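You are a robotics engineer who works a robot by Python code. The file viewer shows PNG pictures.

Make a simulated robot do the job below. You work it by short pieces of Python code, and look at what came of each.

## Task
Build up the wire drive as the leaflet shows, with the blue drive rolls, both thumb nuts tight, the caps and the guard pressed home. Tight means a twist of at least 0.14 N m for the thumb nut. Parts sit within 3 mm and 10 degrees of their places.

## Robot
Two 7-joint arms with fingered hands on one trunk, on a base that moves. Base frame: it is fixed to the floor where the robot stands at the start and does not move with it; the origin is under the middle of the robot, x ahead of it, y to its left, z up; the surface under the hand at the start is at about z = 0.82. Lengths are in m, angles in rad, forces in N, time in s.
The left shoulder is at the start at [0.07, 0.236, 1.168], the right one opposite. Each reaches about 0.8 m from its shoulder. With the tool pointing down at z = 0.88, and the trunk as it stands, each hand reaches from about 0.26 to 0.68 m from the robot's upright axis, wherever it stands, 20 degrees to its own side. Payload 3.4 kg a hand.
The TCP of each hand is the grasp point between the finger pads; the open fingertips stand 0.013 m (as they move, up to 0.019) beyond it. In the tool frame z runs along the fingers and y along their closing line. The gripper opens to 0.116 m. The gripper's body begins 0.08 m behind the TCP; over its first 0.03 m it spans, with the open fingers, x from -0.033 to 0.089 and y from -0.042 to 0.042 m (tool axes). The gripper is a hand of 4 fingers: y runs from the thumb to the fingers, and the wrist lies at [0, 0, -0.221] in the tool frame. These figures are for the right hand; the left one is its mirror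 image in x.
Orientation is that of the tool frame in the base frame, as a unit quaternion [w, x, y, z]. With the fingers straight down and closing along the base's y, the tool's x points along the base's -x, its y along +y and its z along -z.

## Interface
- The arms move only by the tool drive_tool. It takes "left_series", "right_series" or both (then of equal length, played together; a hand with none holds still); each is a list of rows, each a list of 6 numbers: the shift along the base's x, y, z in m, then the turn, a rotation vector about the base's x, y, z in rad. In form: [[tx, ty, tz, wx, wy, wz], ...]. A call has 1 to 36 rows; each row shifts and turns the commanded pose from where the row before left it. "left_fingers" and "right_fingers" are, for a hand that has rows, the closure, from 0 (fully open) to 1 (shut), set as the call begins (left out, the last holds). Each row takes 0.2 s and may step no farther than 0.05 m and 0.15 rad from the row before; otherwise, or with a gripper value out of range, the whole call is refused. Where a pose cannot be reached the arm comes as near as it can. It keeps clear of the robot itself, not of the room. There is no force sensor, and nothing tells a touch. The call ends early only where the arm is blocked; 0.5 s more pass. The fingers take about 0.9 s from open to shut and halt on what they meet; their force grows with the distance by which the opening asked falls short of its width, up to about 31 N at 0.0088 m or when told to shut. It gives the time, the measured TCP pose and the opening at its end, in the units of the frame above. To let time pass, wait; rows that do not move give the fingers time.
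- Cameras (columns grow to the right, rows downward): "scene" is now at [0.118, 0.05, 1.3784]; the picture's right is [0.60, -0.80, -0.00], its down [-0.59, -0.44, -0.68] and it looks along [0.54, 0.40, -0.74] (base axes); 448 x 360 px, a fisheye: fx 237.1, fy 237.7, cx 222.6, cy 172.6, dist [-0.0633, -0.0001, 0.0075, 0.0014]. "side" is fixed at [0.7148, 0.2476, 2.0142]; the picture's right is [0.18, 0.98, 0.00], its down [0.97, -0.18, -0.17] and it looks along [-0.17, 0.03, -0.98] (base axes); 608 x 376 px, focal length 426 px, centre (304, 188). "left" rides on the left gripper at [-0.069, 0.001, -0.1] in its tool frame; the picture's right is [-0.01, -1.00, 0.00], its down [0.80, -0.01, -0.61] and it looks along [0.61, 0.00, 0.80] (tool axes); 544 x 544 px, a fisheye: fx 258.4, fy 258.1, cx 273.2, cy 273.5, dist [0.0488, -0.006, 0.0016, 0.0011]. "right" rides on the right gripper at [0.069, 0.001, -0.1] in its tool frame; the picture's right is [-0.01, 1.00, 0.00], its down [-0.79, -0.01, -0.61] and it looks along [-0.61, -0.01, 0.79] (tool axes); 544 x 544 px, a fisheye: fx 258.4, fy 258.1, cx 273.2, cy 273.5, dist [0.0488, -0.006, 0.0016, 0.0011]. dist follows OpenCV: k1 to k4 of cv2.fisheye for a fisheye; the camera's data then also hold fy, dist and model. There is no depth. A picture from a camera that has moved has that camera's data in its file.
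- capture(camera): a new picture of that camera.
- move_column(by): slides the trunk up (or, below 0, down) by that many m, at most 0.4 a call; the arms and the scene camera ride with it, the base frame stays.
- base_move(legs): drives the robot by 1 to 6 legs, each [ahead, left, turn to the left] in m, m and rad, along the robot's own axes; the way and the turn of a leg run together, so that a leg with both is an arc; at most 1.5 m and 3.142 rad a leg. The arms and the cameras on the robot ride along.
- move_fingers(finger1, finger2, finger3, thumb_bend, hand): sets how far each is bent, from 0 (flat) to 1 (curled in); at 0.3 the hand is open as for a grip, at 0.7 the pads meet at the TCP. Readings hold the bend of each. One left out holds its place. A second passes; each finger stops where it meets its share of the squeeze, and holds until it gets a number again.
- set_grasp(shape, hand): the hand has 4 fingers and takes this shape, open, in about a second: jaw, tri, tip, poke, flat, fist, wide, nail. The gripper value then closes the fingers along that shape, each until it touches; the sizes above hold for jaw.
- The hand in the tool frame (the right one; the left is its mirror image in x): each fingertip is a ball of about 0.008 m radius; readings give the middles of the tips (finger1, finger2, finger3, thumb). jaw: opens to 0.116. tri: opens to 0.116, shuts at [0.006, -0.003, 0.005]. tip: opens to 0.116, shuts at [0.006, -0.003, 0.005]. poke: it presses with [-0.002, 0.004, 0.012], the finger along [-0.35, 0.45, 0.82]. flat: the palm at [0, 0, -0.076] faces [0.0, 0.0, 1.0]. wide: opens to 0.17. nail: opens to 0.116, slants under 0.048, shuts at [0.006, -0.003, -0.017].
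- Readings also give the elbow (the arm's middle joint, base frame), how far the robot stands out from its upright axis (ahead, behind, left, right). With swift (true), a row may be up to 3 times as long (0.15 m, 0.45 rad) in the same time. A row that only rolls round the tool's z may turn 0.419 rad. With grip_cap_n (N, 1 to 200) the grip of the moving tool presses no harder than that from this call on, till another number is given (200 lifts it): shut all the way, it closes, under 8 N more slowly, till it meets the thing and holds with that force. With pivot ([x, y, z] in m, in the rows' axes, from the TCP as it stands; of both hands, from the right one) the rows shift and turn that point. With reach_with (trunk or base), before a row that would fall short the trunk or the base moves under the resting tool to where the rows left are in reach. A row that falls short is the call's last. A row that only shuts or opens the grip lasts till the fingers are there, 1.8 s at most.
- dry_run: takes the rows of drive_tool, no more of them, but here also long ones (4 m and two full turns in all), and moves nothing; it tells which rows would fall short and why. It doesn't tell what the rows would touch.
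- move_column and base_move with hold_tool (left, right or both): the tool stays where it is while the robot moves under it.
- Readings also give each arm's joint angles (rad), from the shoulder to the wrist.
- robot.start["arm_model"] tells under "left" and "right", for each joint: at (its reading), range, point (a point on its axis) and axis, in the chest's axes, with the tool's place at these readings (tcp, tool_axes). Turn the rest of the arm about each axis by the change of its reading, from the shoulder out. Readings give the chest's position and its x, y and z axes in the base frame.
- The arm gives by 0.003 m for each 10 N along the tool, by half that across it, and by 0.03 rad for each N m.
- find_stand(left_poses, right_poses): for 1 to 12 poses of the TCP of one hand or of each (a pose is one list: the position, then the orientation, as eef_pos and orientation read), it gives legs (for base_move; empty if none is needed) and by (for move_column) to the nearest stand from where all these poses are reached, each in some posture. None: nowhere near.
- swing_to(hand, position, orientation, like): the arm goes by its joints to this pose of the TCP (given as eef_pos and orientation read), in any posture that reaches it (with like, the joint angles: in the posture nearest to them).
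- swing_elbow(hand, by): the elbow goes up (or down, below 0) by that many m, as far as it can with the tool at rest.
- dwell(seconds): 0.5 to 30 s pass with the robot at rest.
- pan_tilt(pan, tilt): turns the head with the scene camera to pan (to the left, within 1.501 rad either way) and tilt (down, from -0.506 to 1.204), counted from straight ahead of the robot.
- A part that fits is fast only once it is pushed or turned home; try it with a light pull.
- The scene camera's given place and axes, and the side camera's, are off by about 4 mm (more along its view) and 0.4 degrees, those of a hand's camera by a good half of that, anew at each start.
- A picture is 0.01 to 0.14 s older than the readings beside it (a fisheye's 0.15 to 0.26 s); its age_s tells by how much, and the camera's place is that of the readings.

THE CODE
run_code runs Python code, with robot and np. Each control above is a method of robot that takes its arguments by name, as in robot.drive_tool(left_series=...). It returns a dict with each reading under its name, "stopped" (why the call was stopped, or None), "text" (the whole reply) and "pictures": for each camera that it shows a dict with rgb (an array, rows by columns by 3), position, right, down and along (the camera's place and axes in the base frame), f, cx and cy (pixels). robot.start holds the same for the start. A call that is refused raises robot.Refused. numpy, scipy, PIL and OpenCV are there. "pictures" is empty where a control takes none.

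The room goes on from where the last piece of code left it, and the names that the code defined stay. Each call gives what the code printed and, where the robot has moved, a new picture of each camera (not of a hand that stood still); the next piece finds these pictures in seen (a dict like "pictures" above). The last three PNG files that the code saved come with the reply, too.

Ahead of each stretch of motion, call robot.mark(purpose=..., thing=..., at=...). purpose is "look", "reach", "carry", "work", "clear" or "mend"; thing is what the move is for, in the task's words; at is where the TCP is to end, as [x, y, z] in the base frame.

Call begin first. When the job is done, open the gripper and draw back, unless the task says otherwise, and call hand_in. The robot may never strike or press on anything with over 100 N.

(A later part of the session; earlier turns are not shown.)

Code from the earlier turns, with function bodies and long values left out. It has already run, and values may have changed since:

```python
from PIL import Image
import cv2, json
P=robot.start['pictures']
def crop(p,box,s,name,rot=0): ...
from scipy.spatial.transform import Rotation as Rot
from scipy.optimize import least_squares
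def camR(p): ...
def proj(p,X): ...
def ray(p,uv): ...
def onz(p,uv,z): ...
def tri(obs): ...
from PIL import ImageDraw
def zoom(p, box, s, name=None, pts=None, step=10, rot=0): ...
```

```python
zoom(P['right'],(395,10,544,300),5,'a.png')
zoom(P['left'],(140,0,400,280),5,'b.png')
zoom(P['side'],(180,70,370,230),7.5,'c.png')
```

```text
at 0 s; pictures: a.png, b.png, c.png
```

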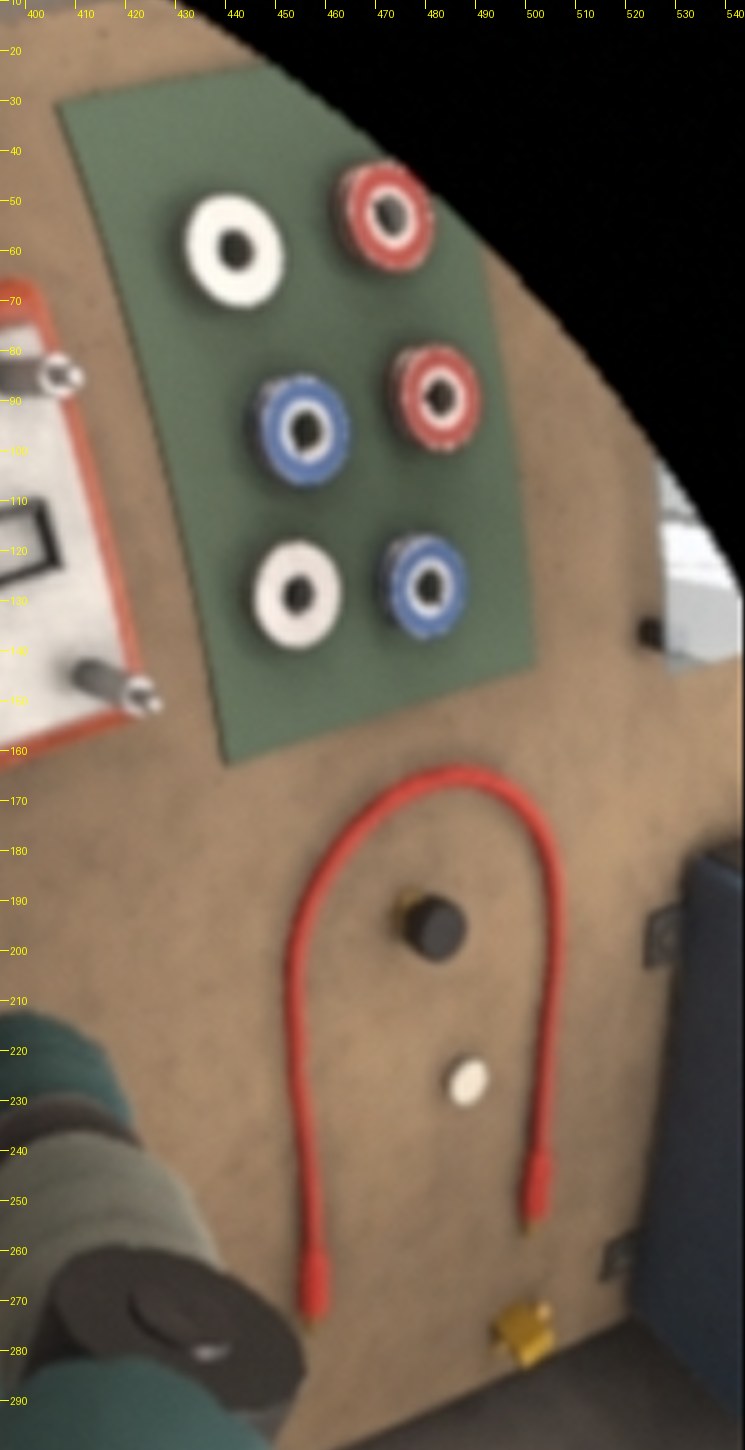

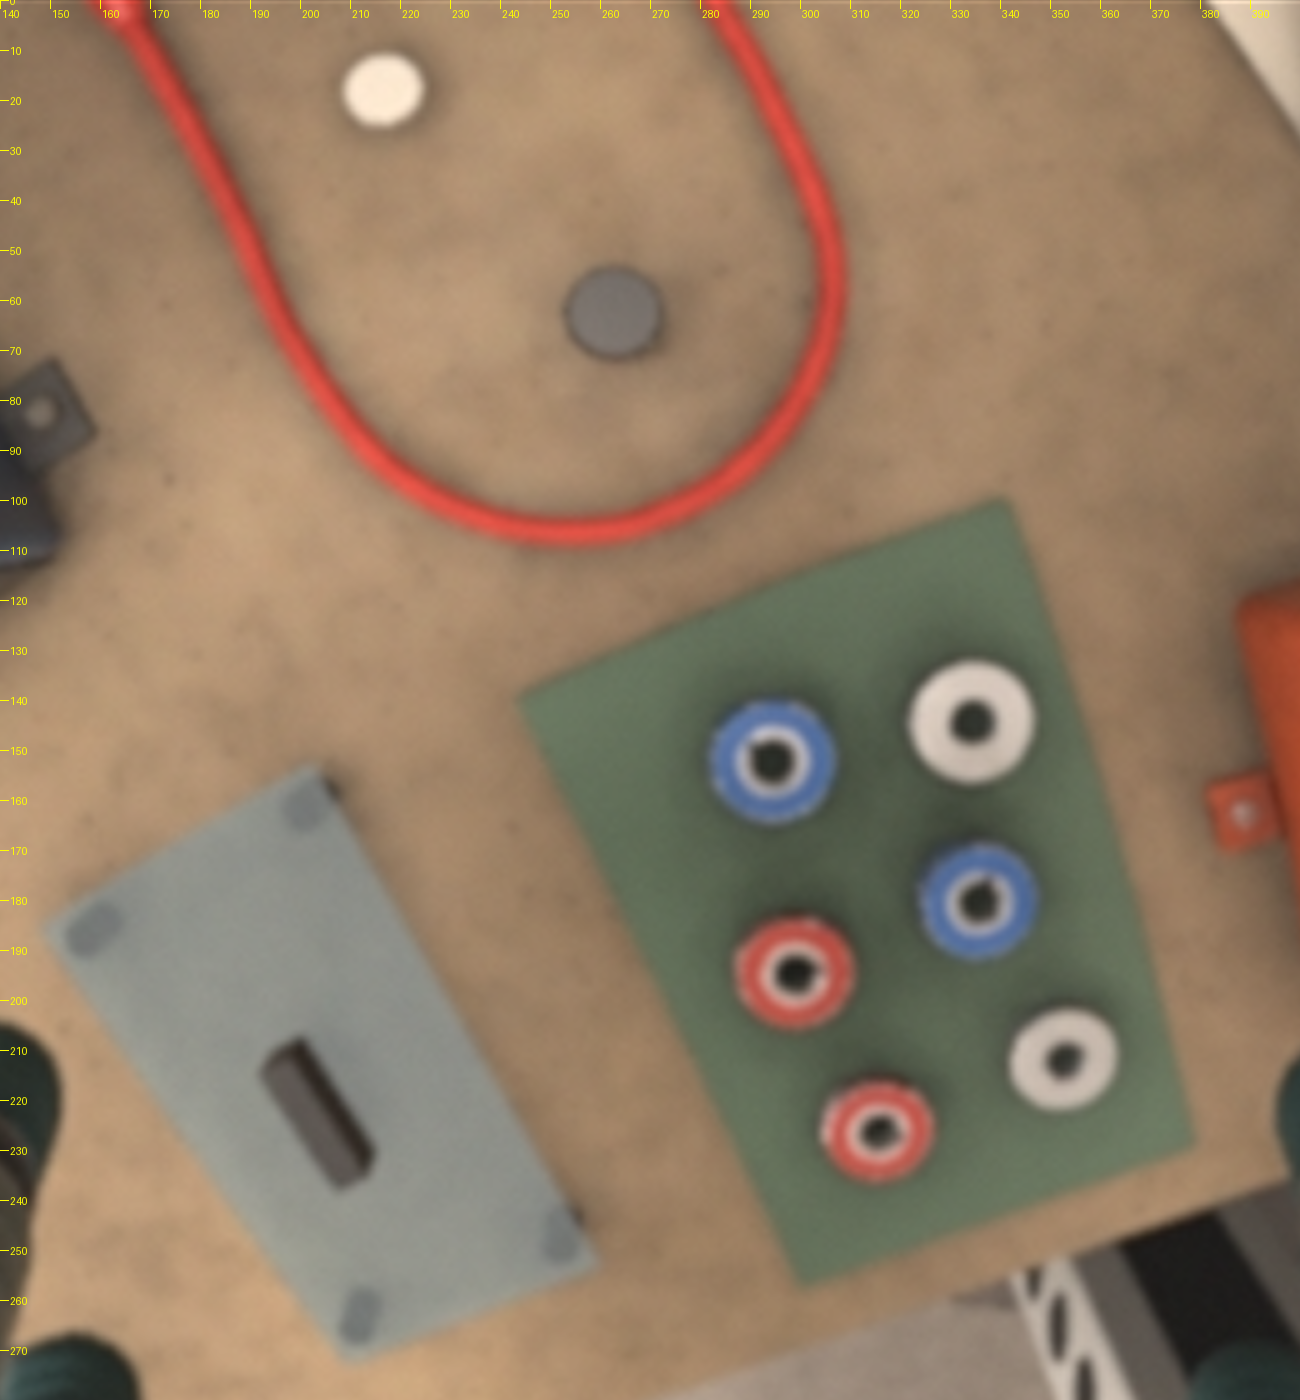

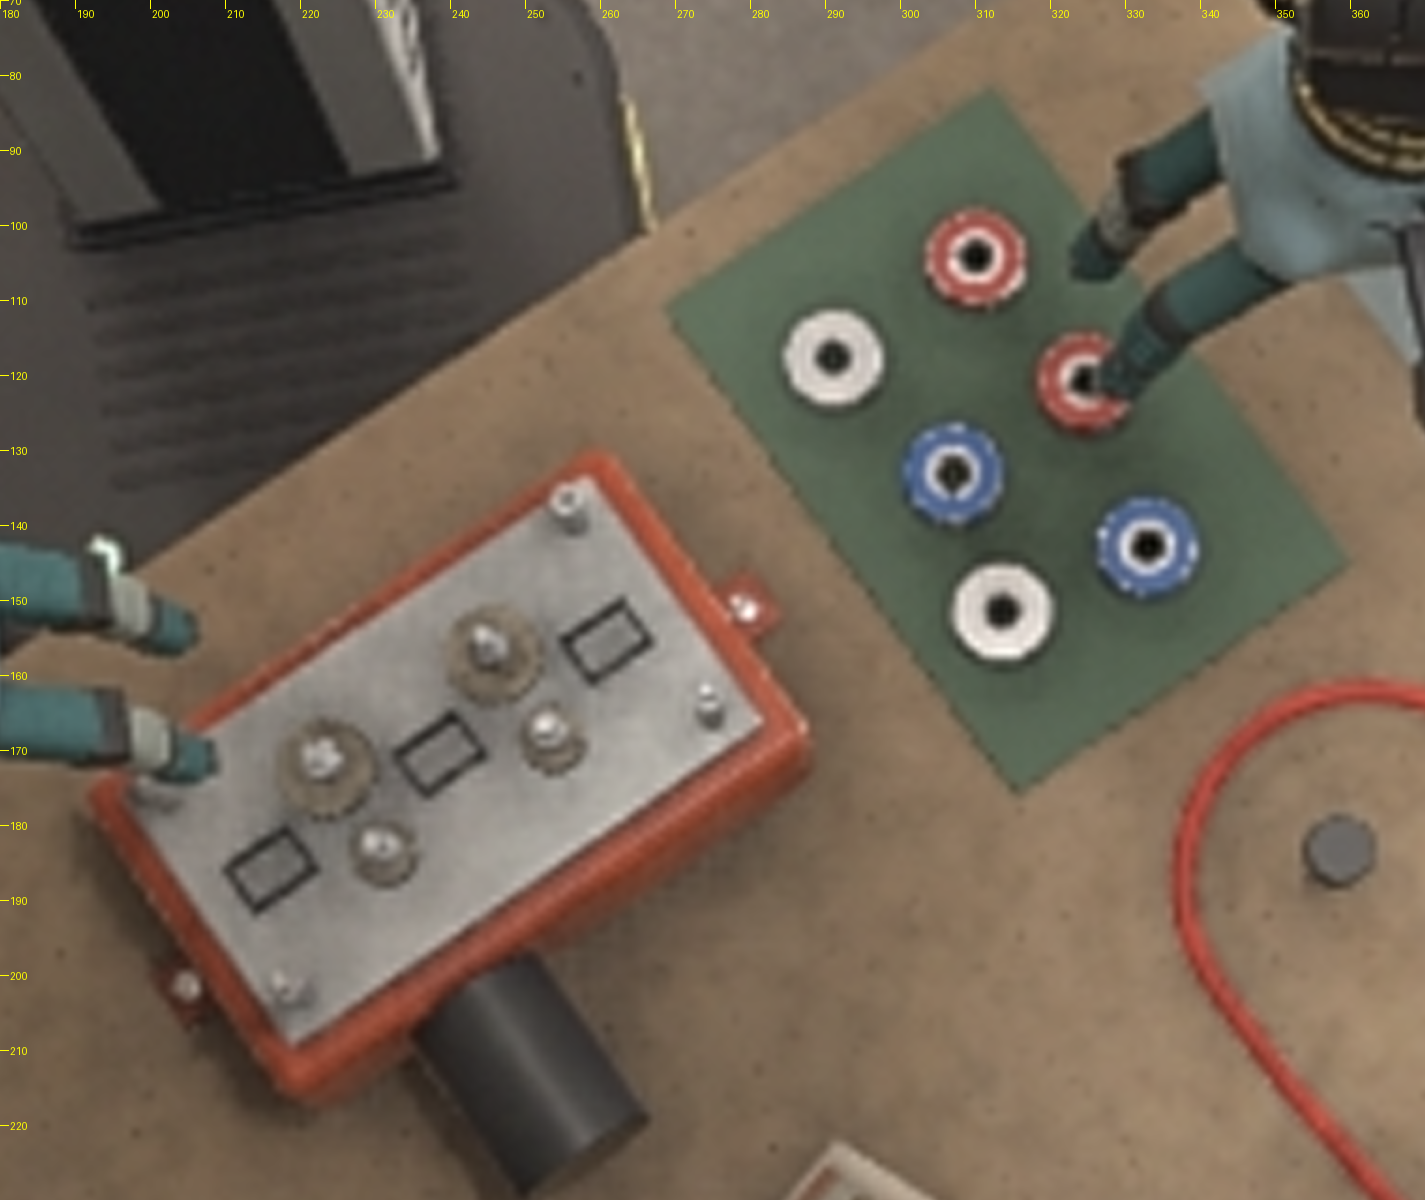

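```python
def Z(box0,s): return lambda x,y:(box0[0]+x/s,box0[1]+y/s)
r1=Z((245,55),7); l1=Z((380,60),8); s1=Z((130,160),7); r2=Z((395,10),5); l2=Z((140,0),5); d2=Z((180,70),7.5)
O={
'G1':dict(right=r1(1058,450),left=l1(488,840),scene=s1(846,362),side=d2(606,641)),
'G2':dict(right=r1(725,564),left=l1(797,746),scene=s1(1051,389),side=d2(440,754)),
'G3':dict(right=r1(385,701),left=l1(1058,670),scene=s1(1248,414),side=d2(271,870)),
'S1':dict(right=r1(918,424),left=l1(738,935),scene=s1(955,378),side=d2(484,640)),
'S2':dict(right=r1(545,560),left=l1(1015,835),scene=s1(1168,405),side=d2(315,754)),
'P1':dict(right=r1(968,612),left=l1(715,725),side=d2(543,722),scene=s1(962,298)),
'P2':dict(right=r1(615,742),left=l1(1012,640),side=d2(373,840),scene=s1(1166,322)),
'postFL':dict(right=r1(1152,212),left=l1(543,1155),side=d2(563,492)),
'postBL':dict(right=r1(1262,672),left=l1(488,662),side=d2(706,692)),
'postFR':dict(right=r1(218,543),left=l1(1222,915)),
'postBR':dict(right=r1(416,984),left=l1(1230,470),scene=s1(1312,264)),
'plFL':dict(right=r1(1098,138),left=l1(378,1147),side=d2(588,476),scene=s1(733,498)),
'plBL':dict(left=l1(284,570),side=d2(764,720),scene=s1(782,230)),
'plBR':dict(right=r1(352,990),side=d2(295,1044),left=l1(1132,368)),
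'plFR':dict(right=r1(122,495),scene=s1(1318,566),left=l1(1142,896)),
'W1':dict(right=r2(235,250),left=l2(1064,1059),side=d2(833,358),scene=s1(429,528)),
'W2':dict(right=r2(297,594),left=l2(972,721),side=d2(1002,611),scene=s1(521,274)),
'B1':dict(right=r2(305,429),left=l2(980,901),side=d2(953,473),scene=s1(446,381)),
'B2':dict(right=r2(428,586),left=l2(773,761),side=d2(1148,546),scene=s1(386,230)),
'R1':dict(right=r2(390,215),left=l2(878,1131),side=d2(976,256),scene=s1(254,496)),
'R2':dict(right=r2(440,397),left=l2(795,973),scene=s1(292,352)),
'mat1':dict(right=r2(57,103),left=l2(1197,1143),side=d2(665,308),scene=s1(505,712)),
'mat2':dict(right=r2(226,766),left=l2(1007,494),side=d2(1019,796),scene=s1(634,192)),
'mat3':dict(right=r2(537,663),left=l2(515,697),side=d2(1351,564),scene=s1(287,142)),
'mat4':dict(left=l2(802,1289),side=d2(990,86),scene=s1(96,610)),
'nut1':dict(right=r2(440,930),left=l2(615,312),side=d2(1341,850)),
'cap1':dict(right=r2(468,1082),left=l2(383,90),side=(170+1080/5,70+676/5)),
}
def adj(p,d):
    q=dict(p); R=camR(p)@Rot.from_rotvec(d[3:6]).as_matrix()
    q['position']=np.asarray(p['position'])+camR(p)@d[:3]
    q['right'],q['down'],q['along']=R[:,0],R[:,1],R[:,2]; return q
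cams=['right','left','scene','side']; names=list(O)
X0=np.array([tri([(P[c],uv) for c,uv in O[n].items()])[0] for n in names])
sig={'right':(.0015,.0025),'left':(.0015,.0025),'scene':(.003,.004),'side':(.003,.004)}
def res(v):
    D=v[:24].reshape(4,6); X=v[24:].reshape(-1,3); C={c:adj(P[c],D[i]) for i,c in enumerate(cams)}
    r=[(proj(C[c],X[i])-uv)/0.4 for i,n in enumerate(names) for c,uv in O[n].items()]
    r+= [np.r_[D[i,:3]/sig[c][0],D[i,3:]/sig[c][1]] for i,c in enumerate(cams)]
    return np.concatenate(r)
r=least_squares(res,np.r_[np.zeros(24),X0.ravel()],loss='soft_l1')
D0=r.x[:24].reshape(4,6); X=dict(zip(names,r.x[24:].reshape(-1,3)))
C0={c:adj(P[c],D0[i]) for i,c in enumerate(cams)}
print(D0)
for n in names: print(n,X[n],[ (c,np.round(proj(C0[c],X[n])-uv,1).tolist()) for c,uv in O[n].items()])
```

```text
[[ 0.0005 -0.001  -0.0002 -0.0009  0.0003 -0.0007]
 [ 0.0018  0.0003 -0.0001 -0.0013  0.0034 -0.0022]
 [-0.0011 -0.0009  0.0083  0.001   0.0031  0.0089]
 [ 0.0007  0.0027 -0.0045 -0.0024  0.0013  0.0019]]
G1 [0.4149 0.1854 0.8925] [('right', [0.0, -0.1]), ('left', [0.1, -0.2]), ('scene', [-0.1, 0.0]), ('side', [0.1, 0.0])]
G2 [0.4455 0.119  0.893 ] [('right', [0.2, 0.0]), ('left', [0.0, -0.1]), ('scene', [0.0, 0.2]), ('side', [-0.2, 0.0])]
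G3 [0.4761 0.0533 0.893 ] [('right', [-0.0, 0.0]), ('left', [0.1, -0.1]), ('scene', [-0.2, 0.0]), ('side', [-0.1, -0.2])]
S1 [0.413  0.1448 0.9199] [('right', [0.0, -0.1]), ('left', [0.3, -0.7]), ('scene', [-0.2, 0.2]), ('side', [0.1, -0.4])]
S2 [0.4438 0.0789 0.918 ] [('right', [0.1, -0.1]), ('left', [0.6, -0.3]), ('scene', [-0.4, 0.6]), ('side', [-0.1, 0.1])]
P1 [0.447  0.1603 0.9161] [('right', [-0.1, -0.2]), ('left', [-0.0, 0.1]), ('side', [0.2, 0.2]), ('scene', [0.1, -0.5])]
P2 [0.4777 0.0943 0.9165] [('right', [-0.0, 0.0]), ('left', [-0.1, 0.1]), ('side', [0.0, 0.1]), ('scene', [0.1, -0.1])]
postFL [0.3681 0.1815 0.9286] [('right', [0.0, -0.1]), ('left', [0.1, -0.2]), ('side', [0.1, -0.1])]
postBL [0.4493 0.2188 0.9278] [('right', [-0.0, -0.0]), ('left', [0.0, 0.1]), ('side', [0.1, 0.1])]
postFR [0.4414 0.0205 0.9266] [('right', [-0.0, 0.2]), ('left', [-0.1, 0.2])]
postBR [0.5233 0.0577 0.9269] [('right', [-0.1, -0.2]), ('left', [0.1, -0.1]), ('scene', [-0.1, -0.2])]
plFL [0.351  0.1886 0.8881] [('right', [-0.1, -0.2]), ('left', [-0.1, -0.1]), ('side', [-0.0, 0.0]), ('scene', [0.0, -0.3])]
plBL [0.4542 0.2365 0.8885] [('left', [-0.1, 0.3]), ('side', [0.1, 0.4]), ('scene', [0.2, -0.1])]
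plBR [0.5392 0.0492 0.8891] [('right', [0.2, 0.2]), ('side', [-1.0, 0.1]), ('left', [-0.2, 0.2])]
plFR [0.4359 0.0031 0.891 ] [('right', [0.1, 0.2]), ('scene', [0.5, 0.1]), ('left', [-0.2, 0.2])]
W1 [0.3013 0.2877 0.8276] [('right', [0.0, -0.0]), ('left', [0.1, -0.0]), ('side', [0.1, -0.0]), ('scene', [0.0, 0.1])]
W2 [0.4136 0.3334 0.8274] [('right', [0.0, 0.0]), ('left', [0.0, 0.1]), ('side', [0.1, 0.1]), ('scene', [-0.0, 0.1])]
B1 [0.3555 0.3247 0.8274] [('right', [-0.0, 0.1]), ('left', [-0.0, 0.1]), ('side', [-0.0, -0.0]), ('scene', [-0.0, 0.0])]
B2 [0.3978 0.3935 0.8272] [('right', [0.1, -0.0]), ('left', [-0.0, -0.0]), ('side', [0.0, -0.0]), ('scene', [0.1, 0.1])]
R1 [0.2704 0.3502 0.8268] [('right', [-0.0, -0.1]), ('left', [0.0, 0.0]), ('side', [0.1, 0.1]), ('scene', [0.0, -0.0])]
R2 [0.3283 0.3831 0.8272] [('right', [0.1, -0.1]), ('left', [-0.0, -0.1]), ('scene', [0.1, 0.1])]
mat1 [0.2645 0.2249 0.8152] [('right', [-0.3, 0.1]), ('left', [-0.1, 0.2]), ('side', [-0.4, 0.0]), ('scene', [-0.4, -0.7])]
mat2 [0.4834 0.3264 0.8158] [('right', [0.1, 0.3]), ('left', [-0.2, 0.2]), ('side', [-0.2, 0.0]), ('scene', [0.3, 0.1])]
mat3 [0.415  0.4725 0.8143] [('right', [-0.3, 0.2]), ('left', [0.0, 0.1]), ('side', [0.3, -0.3]), ('scene', [0.1, -0.1])]
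mat4 [0.1959 0.3704 0.8155] [('left', [0.2, -0.1]), ('side', [0.3, -0.2]), ('scene', [-0.0, 0.0])]
nut1 [0.5296 0.4413 0.8341] [('right', [-0.0, 0.1]), ('left', [-0.0, 0.1]), ('side', [-0.0, 0.1])]
cap1 [0.6025 0.5063 0.8206] [('right', [-0.1, -0.1]), ('left', [-0.1, -0.1]), ('side', [-0.2, -0.2])]
at 0 s; pictures: none, as the robot has not moved
```

```python
def ortho(p,org,ex,ey,w,h,res_,name=None):
    # picture of the plane: org is centre; ex to the right, ey up
    ex=np.asarray(ex,float);ey=np.asarray(ey,float)
    W,H=int(w/res_),int(h/res_)
    a=(np.arange(W)-W/2)*res_; b=(H/2-np.arange(H))*res_
    G=np.asarray(org)+a[None,:,None]*ex+b[:,None,None]*ey
    uv=proj(p,G).astype(np.float32)
    o=cv2.remap(np.asarray(p['rgb']),uv[...,0],uv[...,1],cv2.INTER_CUBIC)
    if name: Image.fromarray(o).save(name)
    return o
# leaflet corners
c1=tri([(C0['scene'],(250+135/8,70+852/8)),(C0['side'],(180+670/6,210+75/6)),(C0['left'],(1058/2.6,88/2.6))])
c2=tri([(C0['scene'],(250+115/8,70+72/8)),(C0['side'],(180+980/6,210+270/6)),(C0['right'],(480-30/5,420-282/5))])
c3=tri([(C0['scene'],(250+968/8,70+795/8)),(C0['side'],(180+72/6,210+812/6)),(C0['right'],(480-1240/5,420-498/5))])
print(c1,c2,c3)
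LA,LB,LC=c1[0],c2[0],c3[0]
ex=(LC-LA)/np.linalg.norm(LC-LA); ey=(LB-LA); ey-=ex*(ey@ex); ey/=np.linalg.norm(ey)
Lmid=(LB+LC)/2; Lex,Ley=ex,ey
print(np.linalg.norm(LC-LA),np.linalg.norm(LB-LA),ex,ey)
for c,n in (('right','a.png'),('side','b.png'),('scene','c.png')):
    ortho(C0[c],Lmid,ex,ey,0.36,0.27,0.00027,n)
print('nut2',onz(C0['side'],(169,273.5),0.834),onz(C0['right'],(205,256),0.834))
print('cap2',onz(C0['side'],(370+205/6,299/6),0.8206))
print('Y near blue cable',onz(C0['side'],(370+445/6,238/6),0.835))
print('green',onz(C0['side'],(370+688/6,498/6),0.835))
print('Y far',onz(C0['side'],(170+1355/5,70+878/5),0.835))
```

```text
(array([0.6026, 0.2336, 0.8194]), array([-0.0994, -0.2401, -0.4328,  0.0363, -0.16  ,  0.0157])) (array([0.7178, 0.3357, 1.0825]), array([-0.0425, -0.541 ,  0.0585, -0.1478, -0.2663, -0.182 ])) (array([ 0.8791, -0.0888,  0.821 ]), array([-1.2354, -0.857 , -0.9561,  0.2143,  0.0474, -0.4665]))
0.4246456754950606 0.30485421829291687 [ 0.6509 -0.7591  0.0038] [0.381  0.331  0.8633]
nut2 [ 0.6806 -0.1187  0.834 ] [ 0.6796 -0.12    0.834 ]
cap2 [0.1492 0.6624 0.8206]
Y near blue cable [0.1457 0.783  0.835 ]
green [0.3019 0.8678 0.835 ]
Y far [0.7417 0.6287 0.835 ]
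at 0 s; pictures: a.png, b.png, c.png
```

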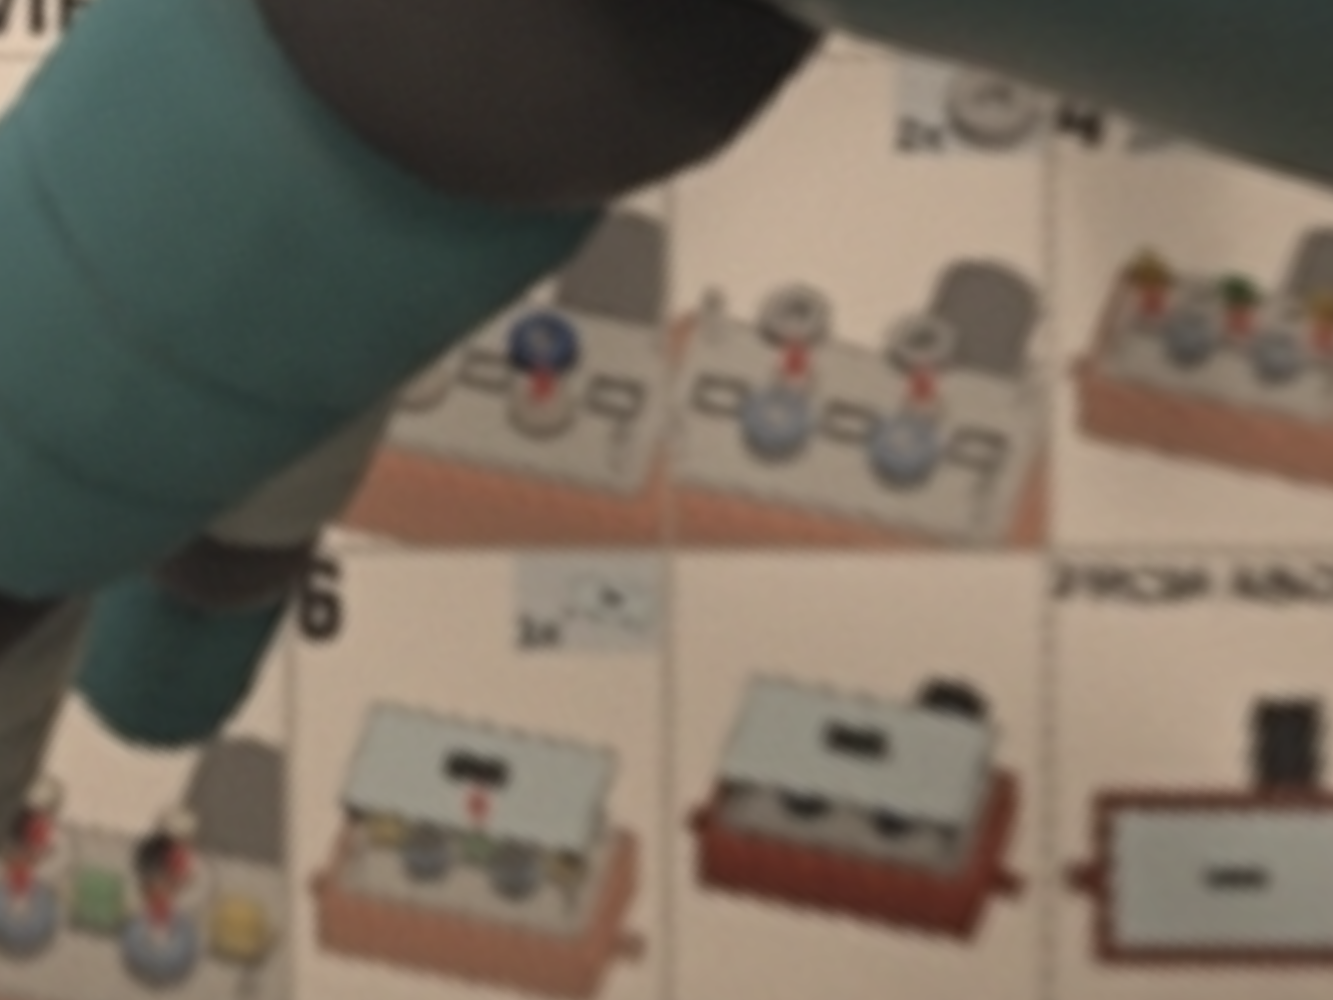

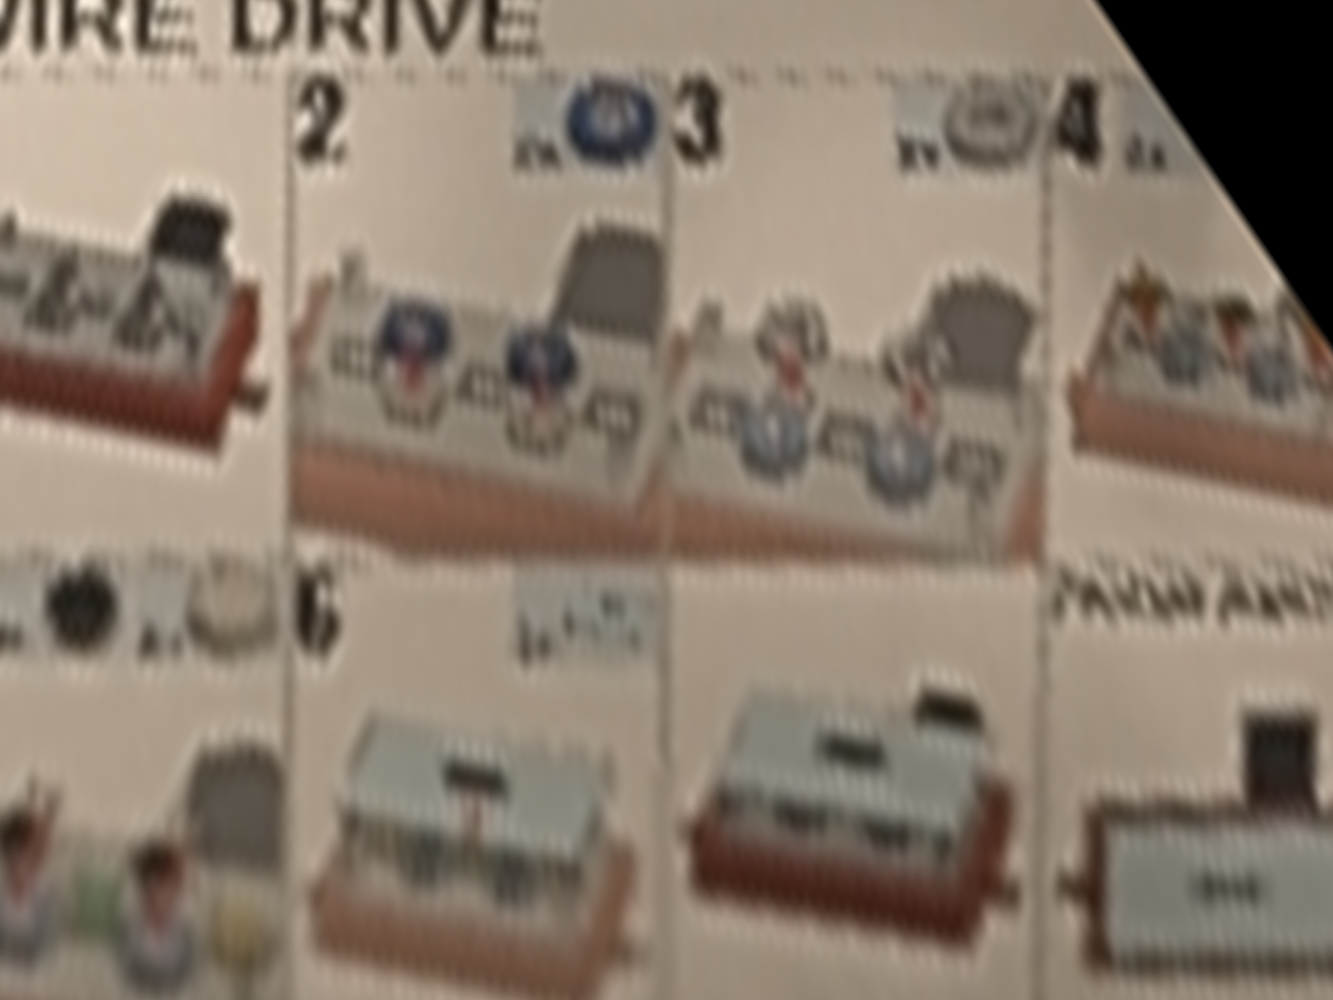

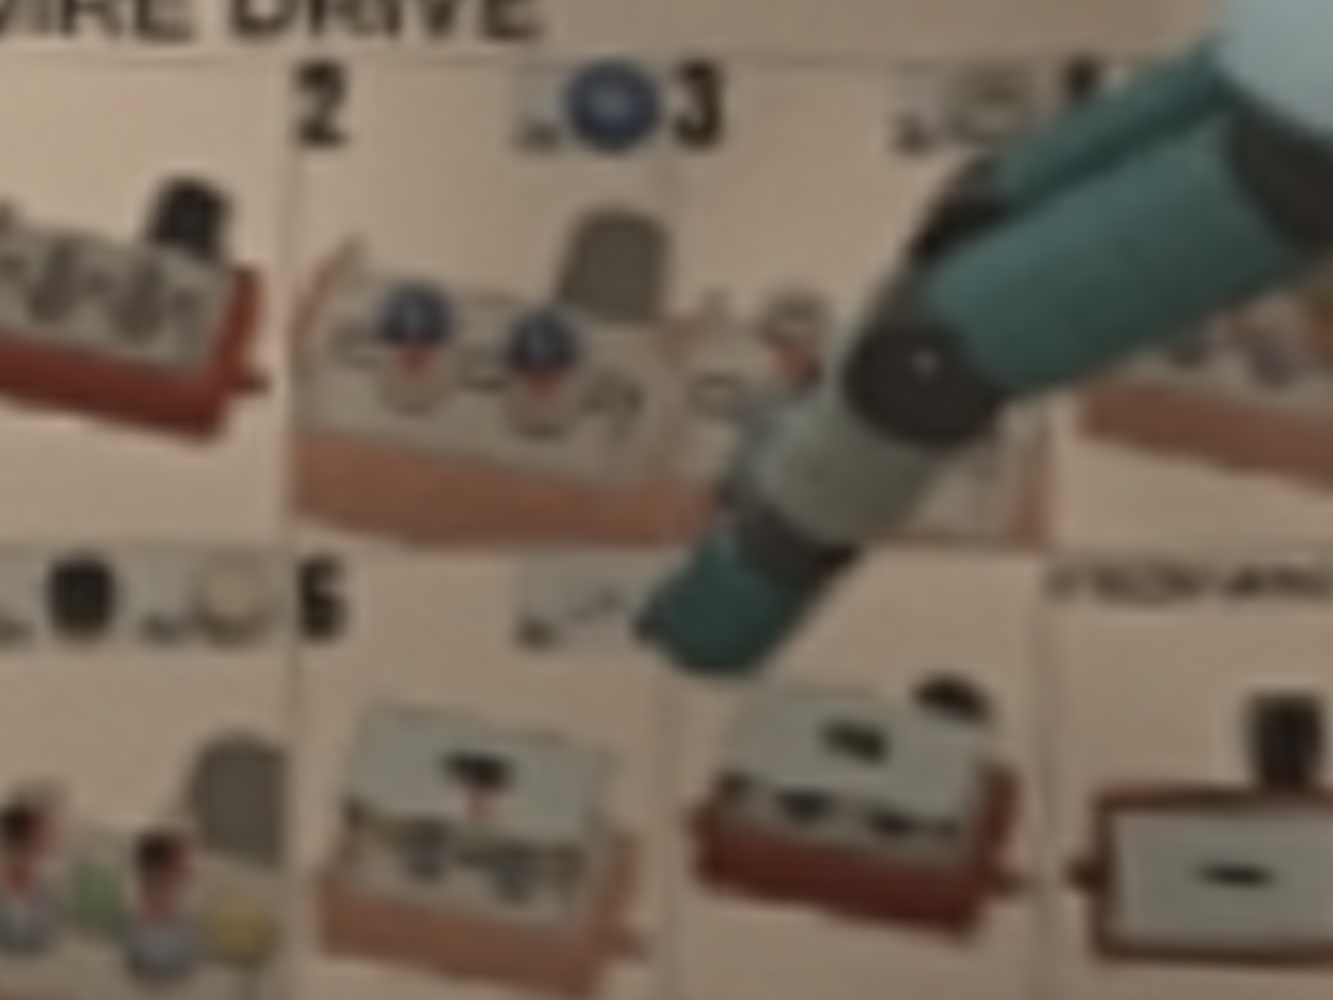

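```python
def cap(cam,n=1):
    ims=[]
    for i in range(n):
        r=robot.capture(camera=cam); p=r['pictures'][cam]; ims.append(p['rgb'].astype(np.float32))
    p=dict(p); p['f32']=np.mean(ims,0); p['rgb']=np.clip(p['f32']+0.5,0,255).astype(np.uint8); p['read']={k:v for k,v in r.items() if k!='pictures'}
    return p
pr=cap('right',6); pl=cap('left',6)
print(pr['read']['text'][:600]); print(pr['position'],P['right']['position'])
zoom(pr,(300,95,395,175),14,'a.png',step=5)
zoom(pl,(275,125,355,240),12,'b.png',step=5)
zoom(pl,(445,120,525,190),16,'c.png',step=5)
```

```text
taken
[0.4049 0.0171 1.254 ] [0.4049 0.0171 1.254 ]
at 0 s; pictures: a.png, b.png, c.png
```

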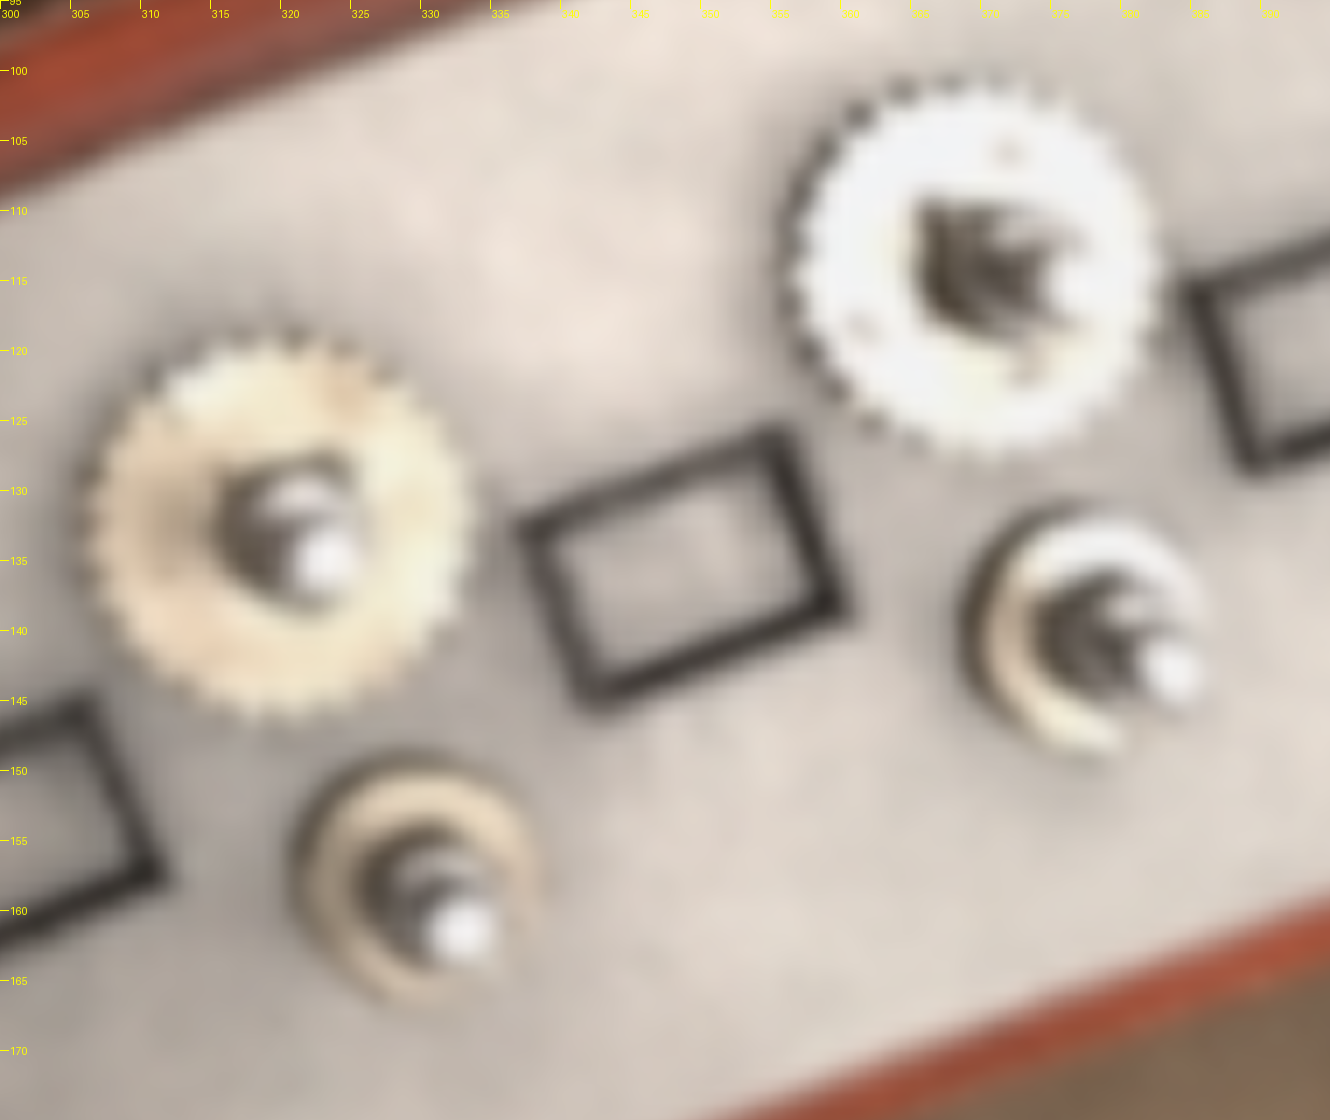

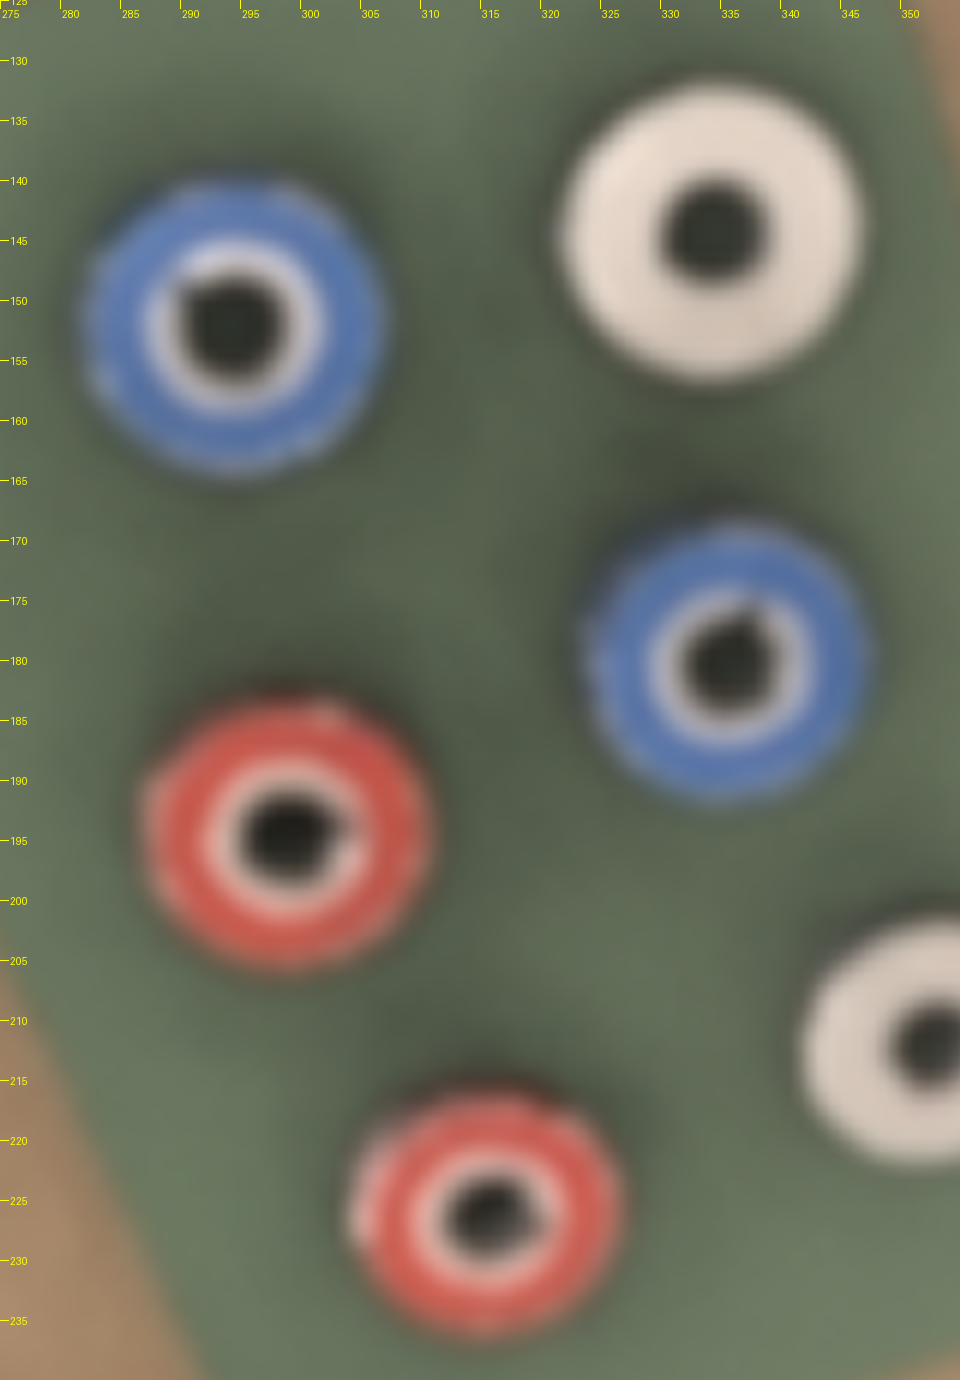

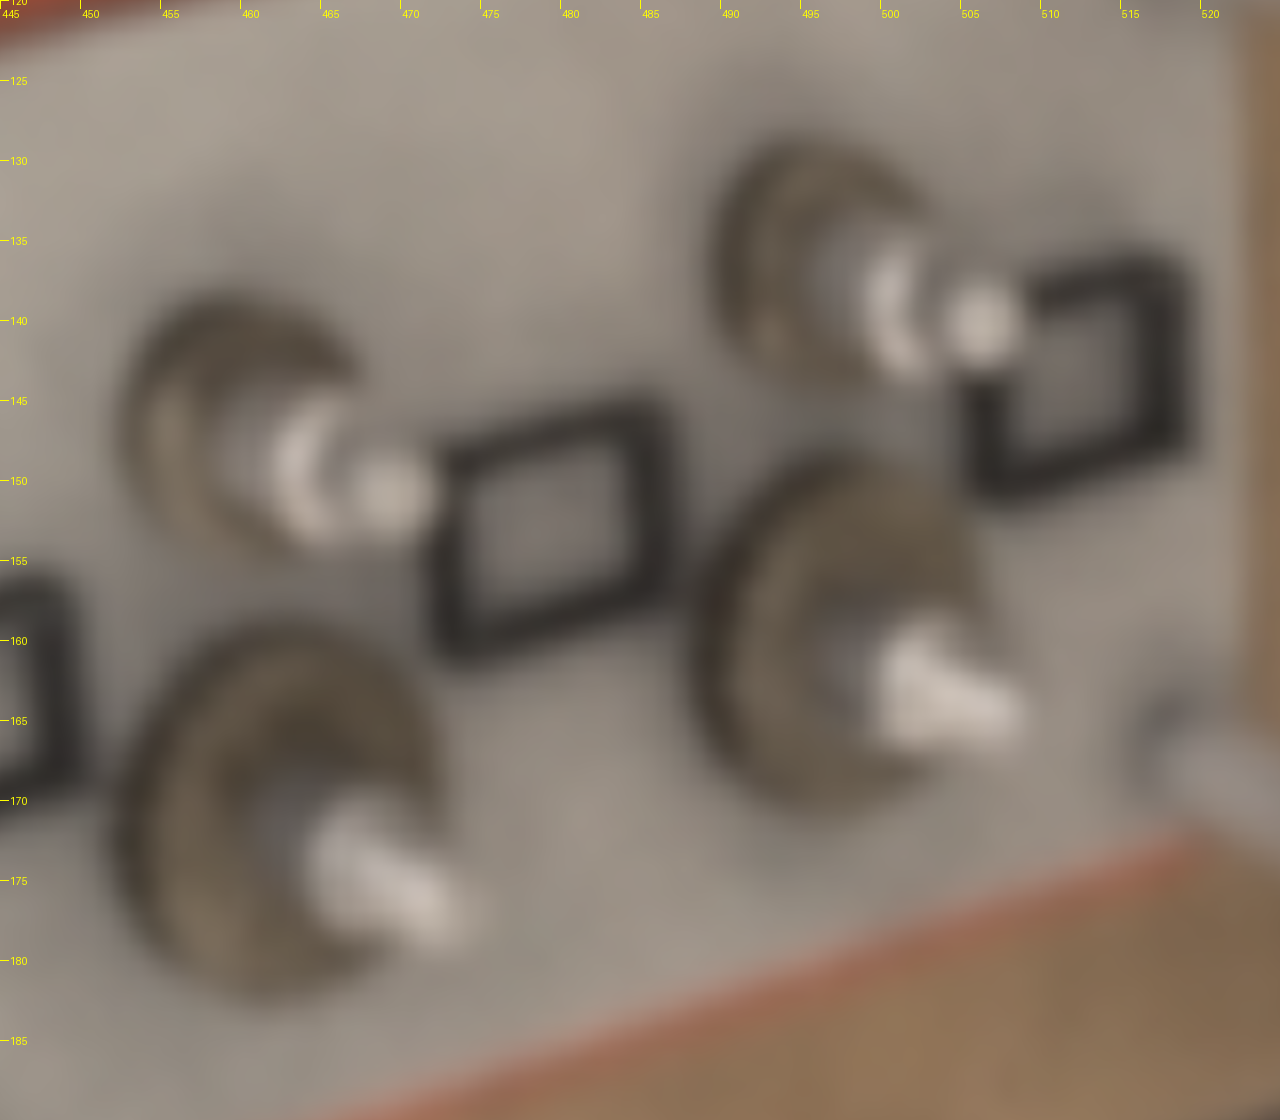

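```python
prA=adj(pr,D0[0]); plA=adj(pl,D0[1]); ps=adj(cap('side',8),D0[3]); psc=adj(cap('scene',8),D0[2])
def top(p,c,w=0.05,res_=0.00012,circ=(),ang=(),h=None):
    # top view: base x up, base y to the left
    h=h or w
    o=ortho(p,c,[0,-1,0],[1,0,0],w,h,res_); I=Image.fromarray(o); D=ImageDraw.Draw(I); m=o.shape[1]/2; n=o.shape[0]/2
    for r in circ:
        k=r/res_; D.ellipse([m-k,n-k,m+k,n+k],outline=(0,255,0))
    for a in ang:
        a=np.radians(a); k=0.02/res_; D.line([(m-0.5*k*np.sin(a),n-0.5*k*np.cos(a)),(m-k*np.sin(a),n-k*np.cos(a))],fill=(255,0,0))
    D.ellipse([m-1,n-1,m+1,n+1],fill=(255,0,0))
    return np.asarray(I)
def grid(rows,name):
    rs=[np.hstack(r) for r in rows]; W=max(r.shape[1] for r in rs)
    Image.fromarray(np.vstack([np.pad(r,((0,0),(0,W-r.shape[1]),(0,0))) for r in rs])).save(name)
grid([[top(p,X[n],circ=(0.007,0.02)) for p in (plA,ps,prA)] for n in ('B1','B2')],'a.png')
grid([[top(p,np.r_[X[n][:2],z],circ=(0.006,0.02)) for p,z in ((prA,0.896),(prA,0.907),(ps,0.907))] for n in ('S1','S2')],'b.png')
u=np.array([np.cos(0.434),np.sin(0.434),0]); v=np.array([-u[1],u[0],0])
ortho(ps,[0.45,0.35,0.82],-v,u,1.25,0.75,0.0008,'c.png')
```

```text
at 0 s; pictures: a.png, b.png, c.png
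```

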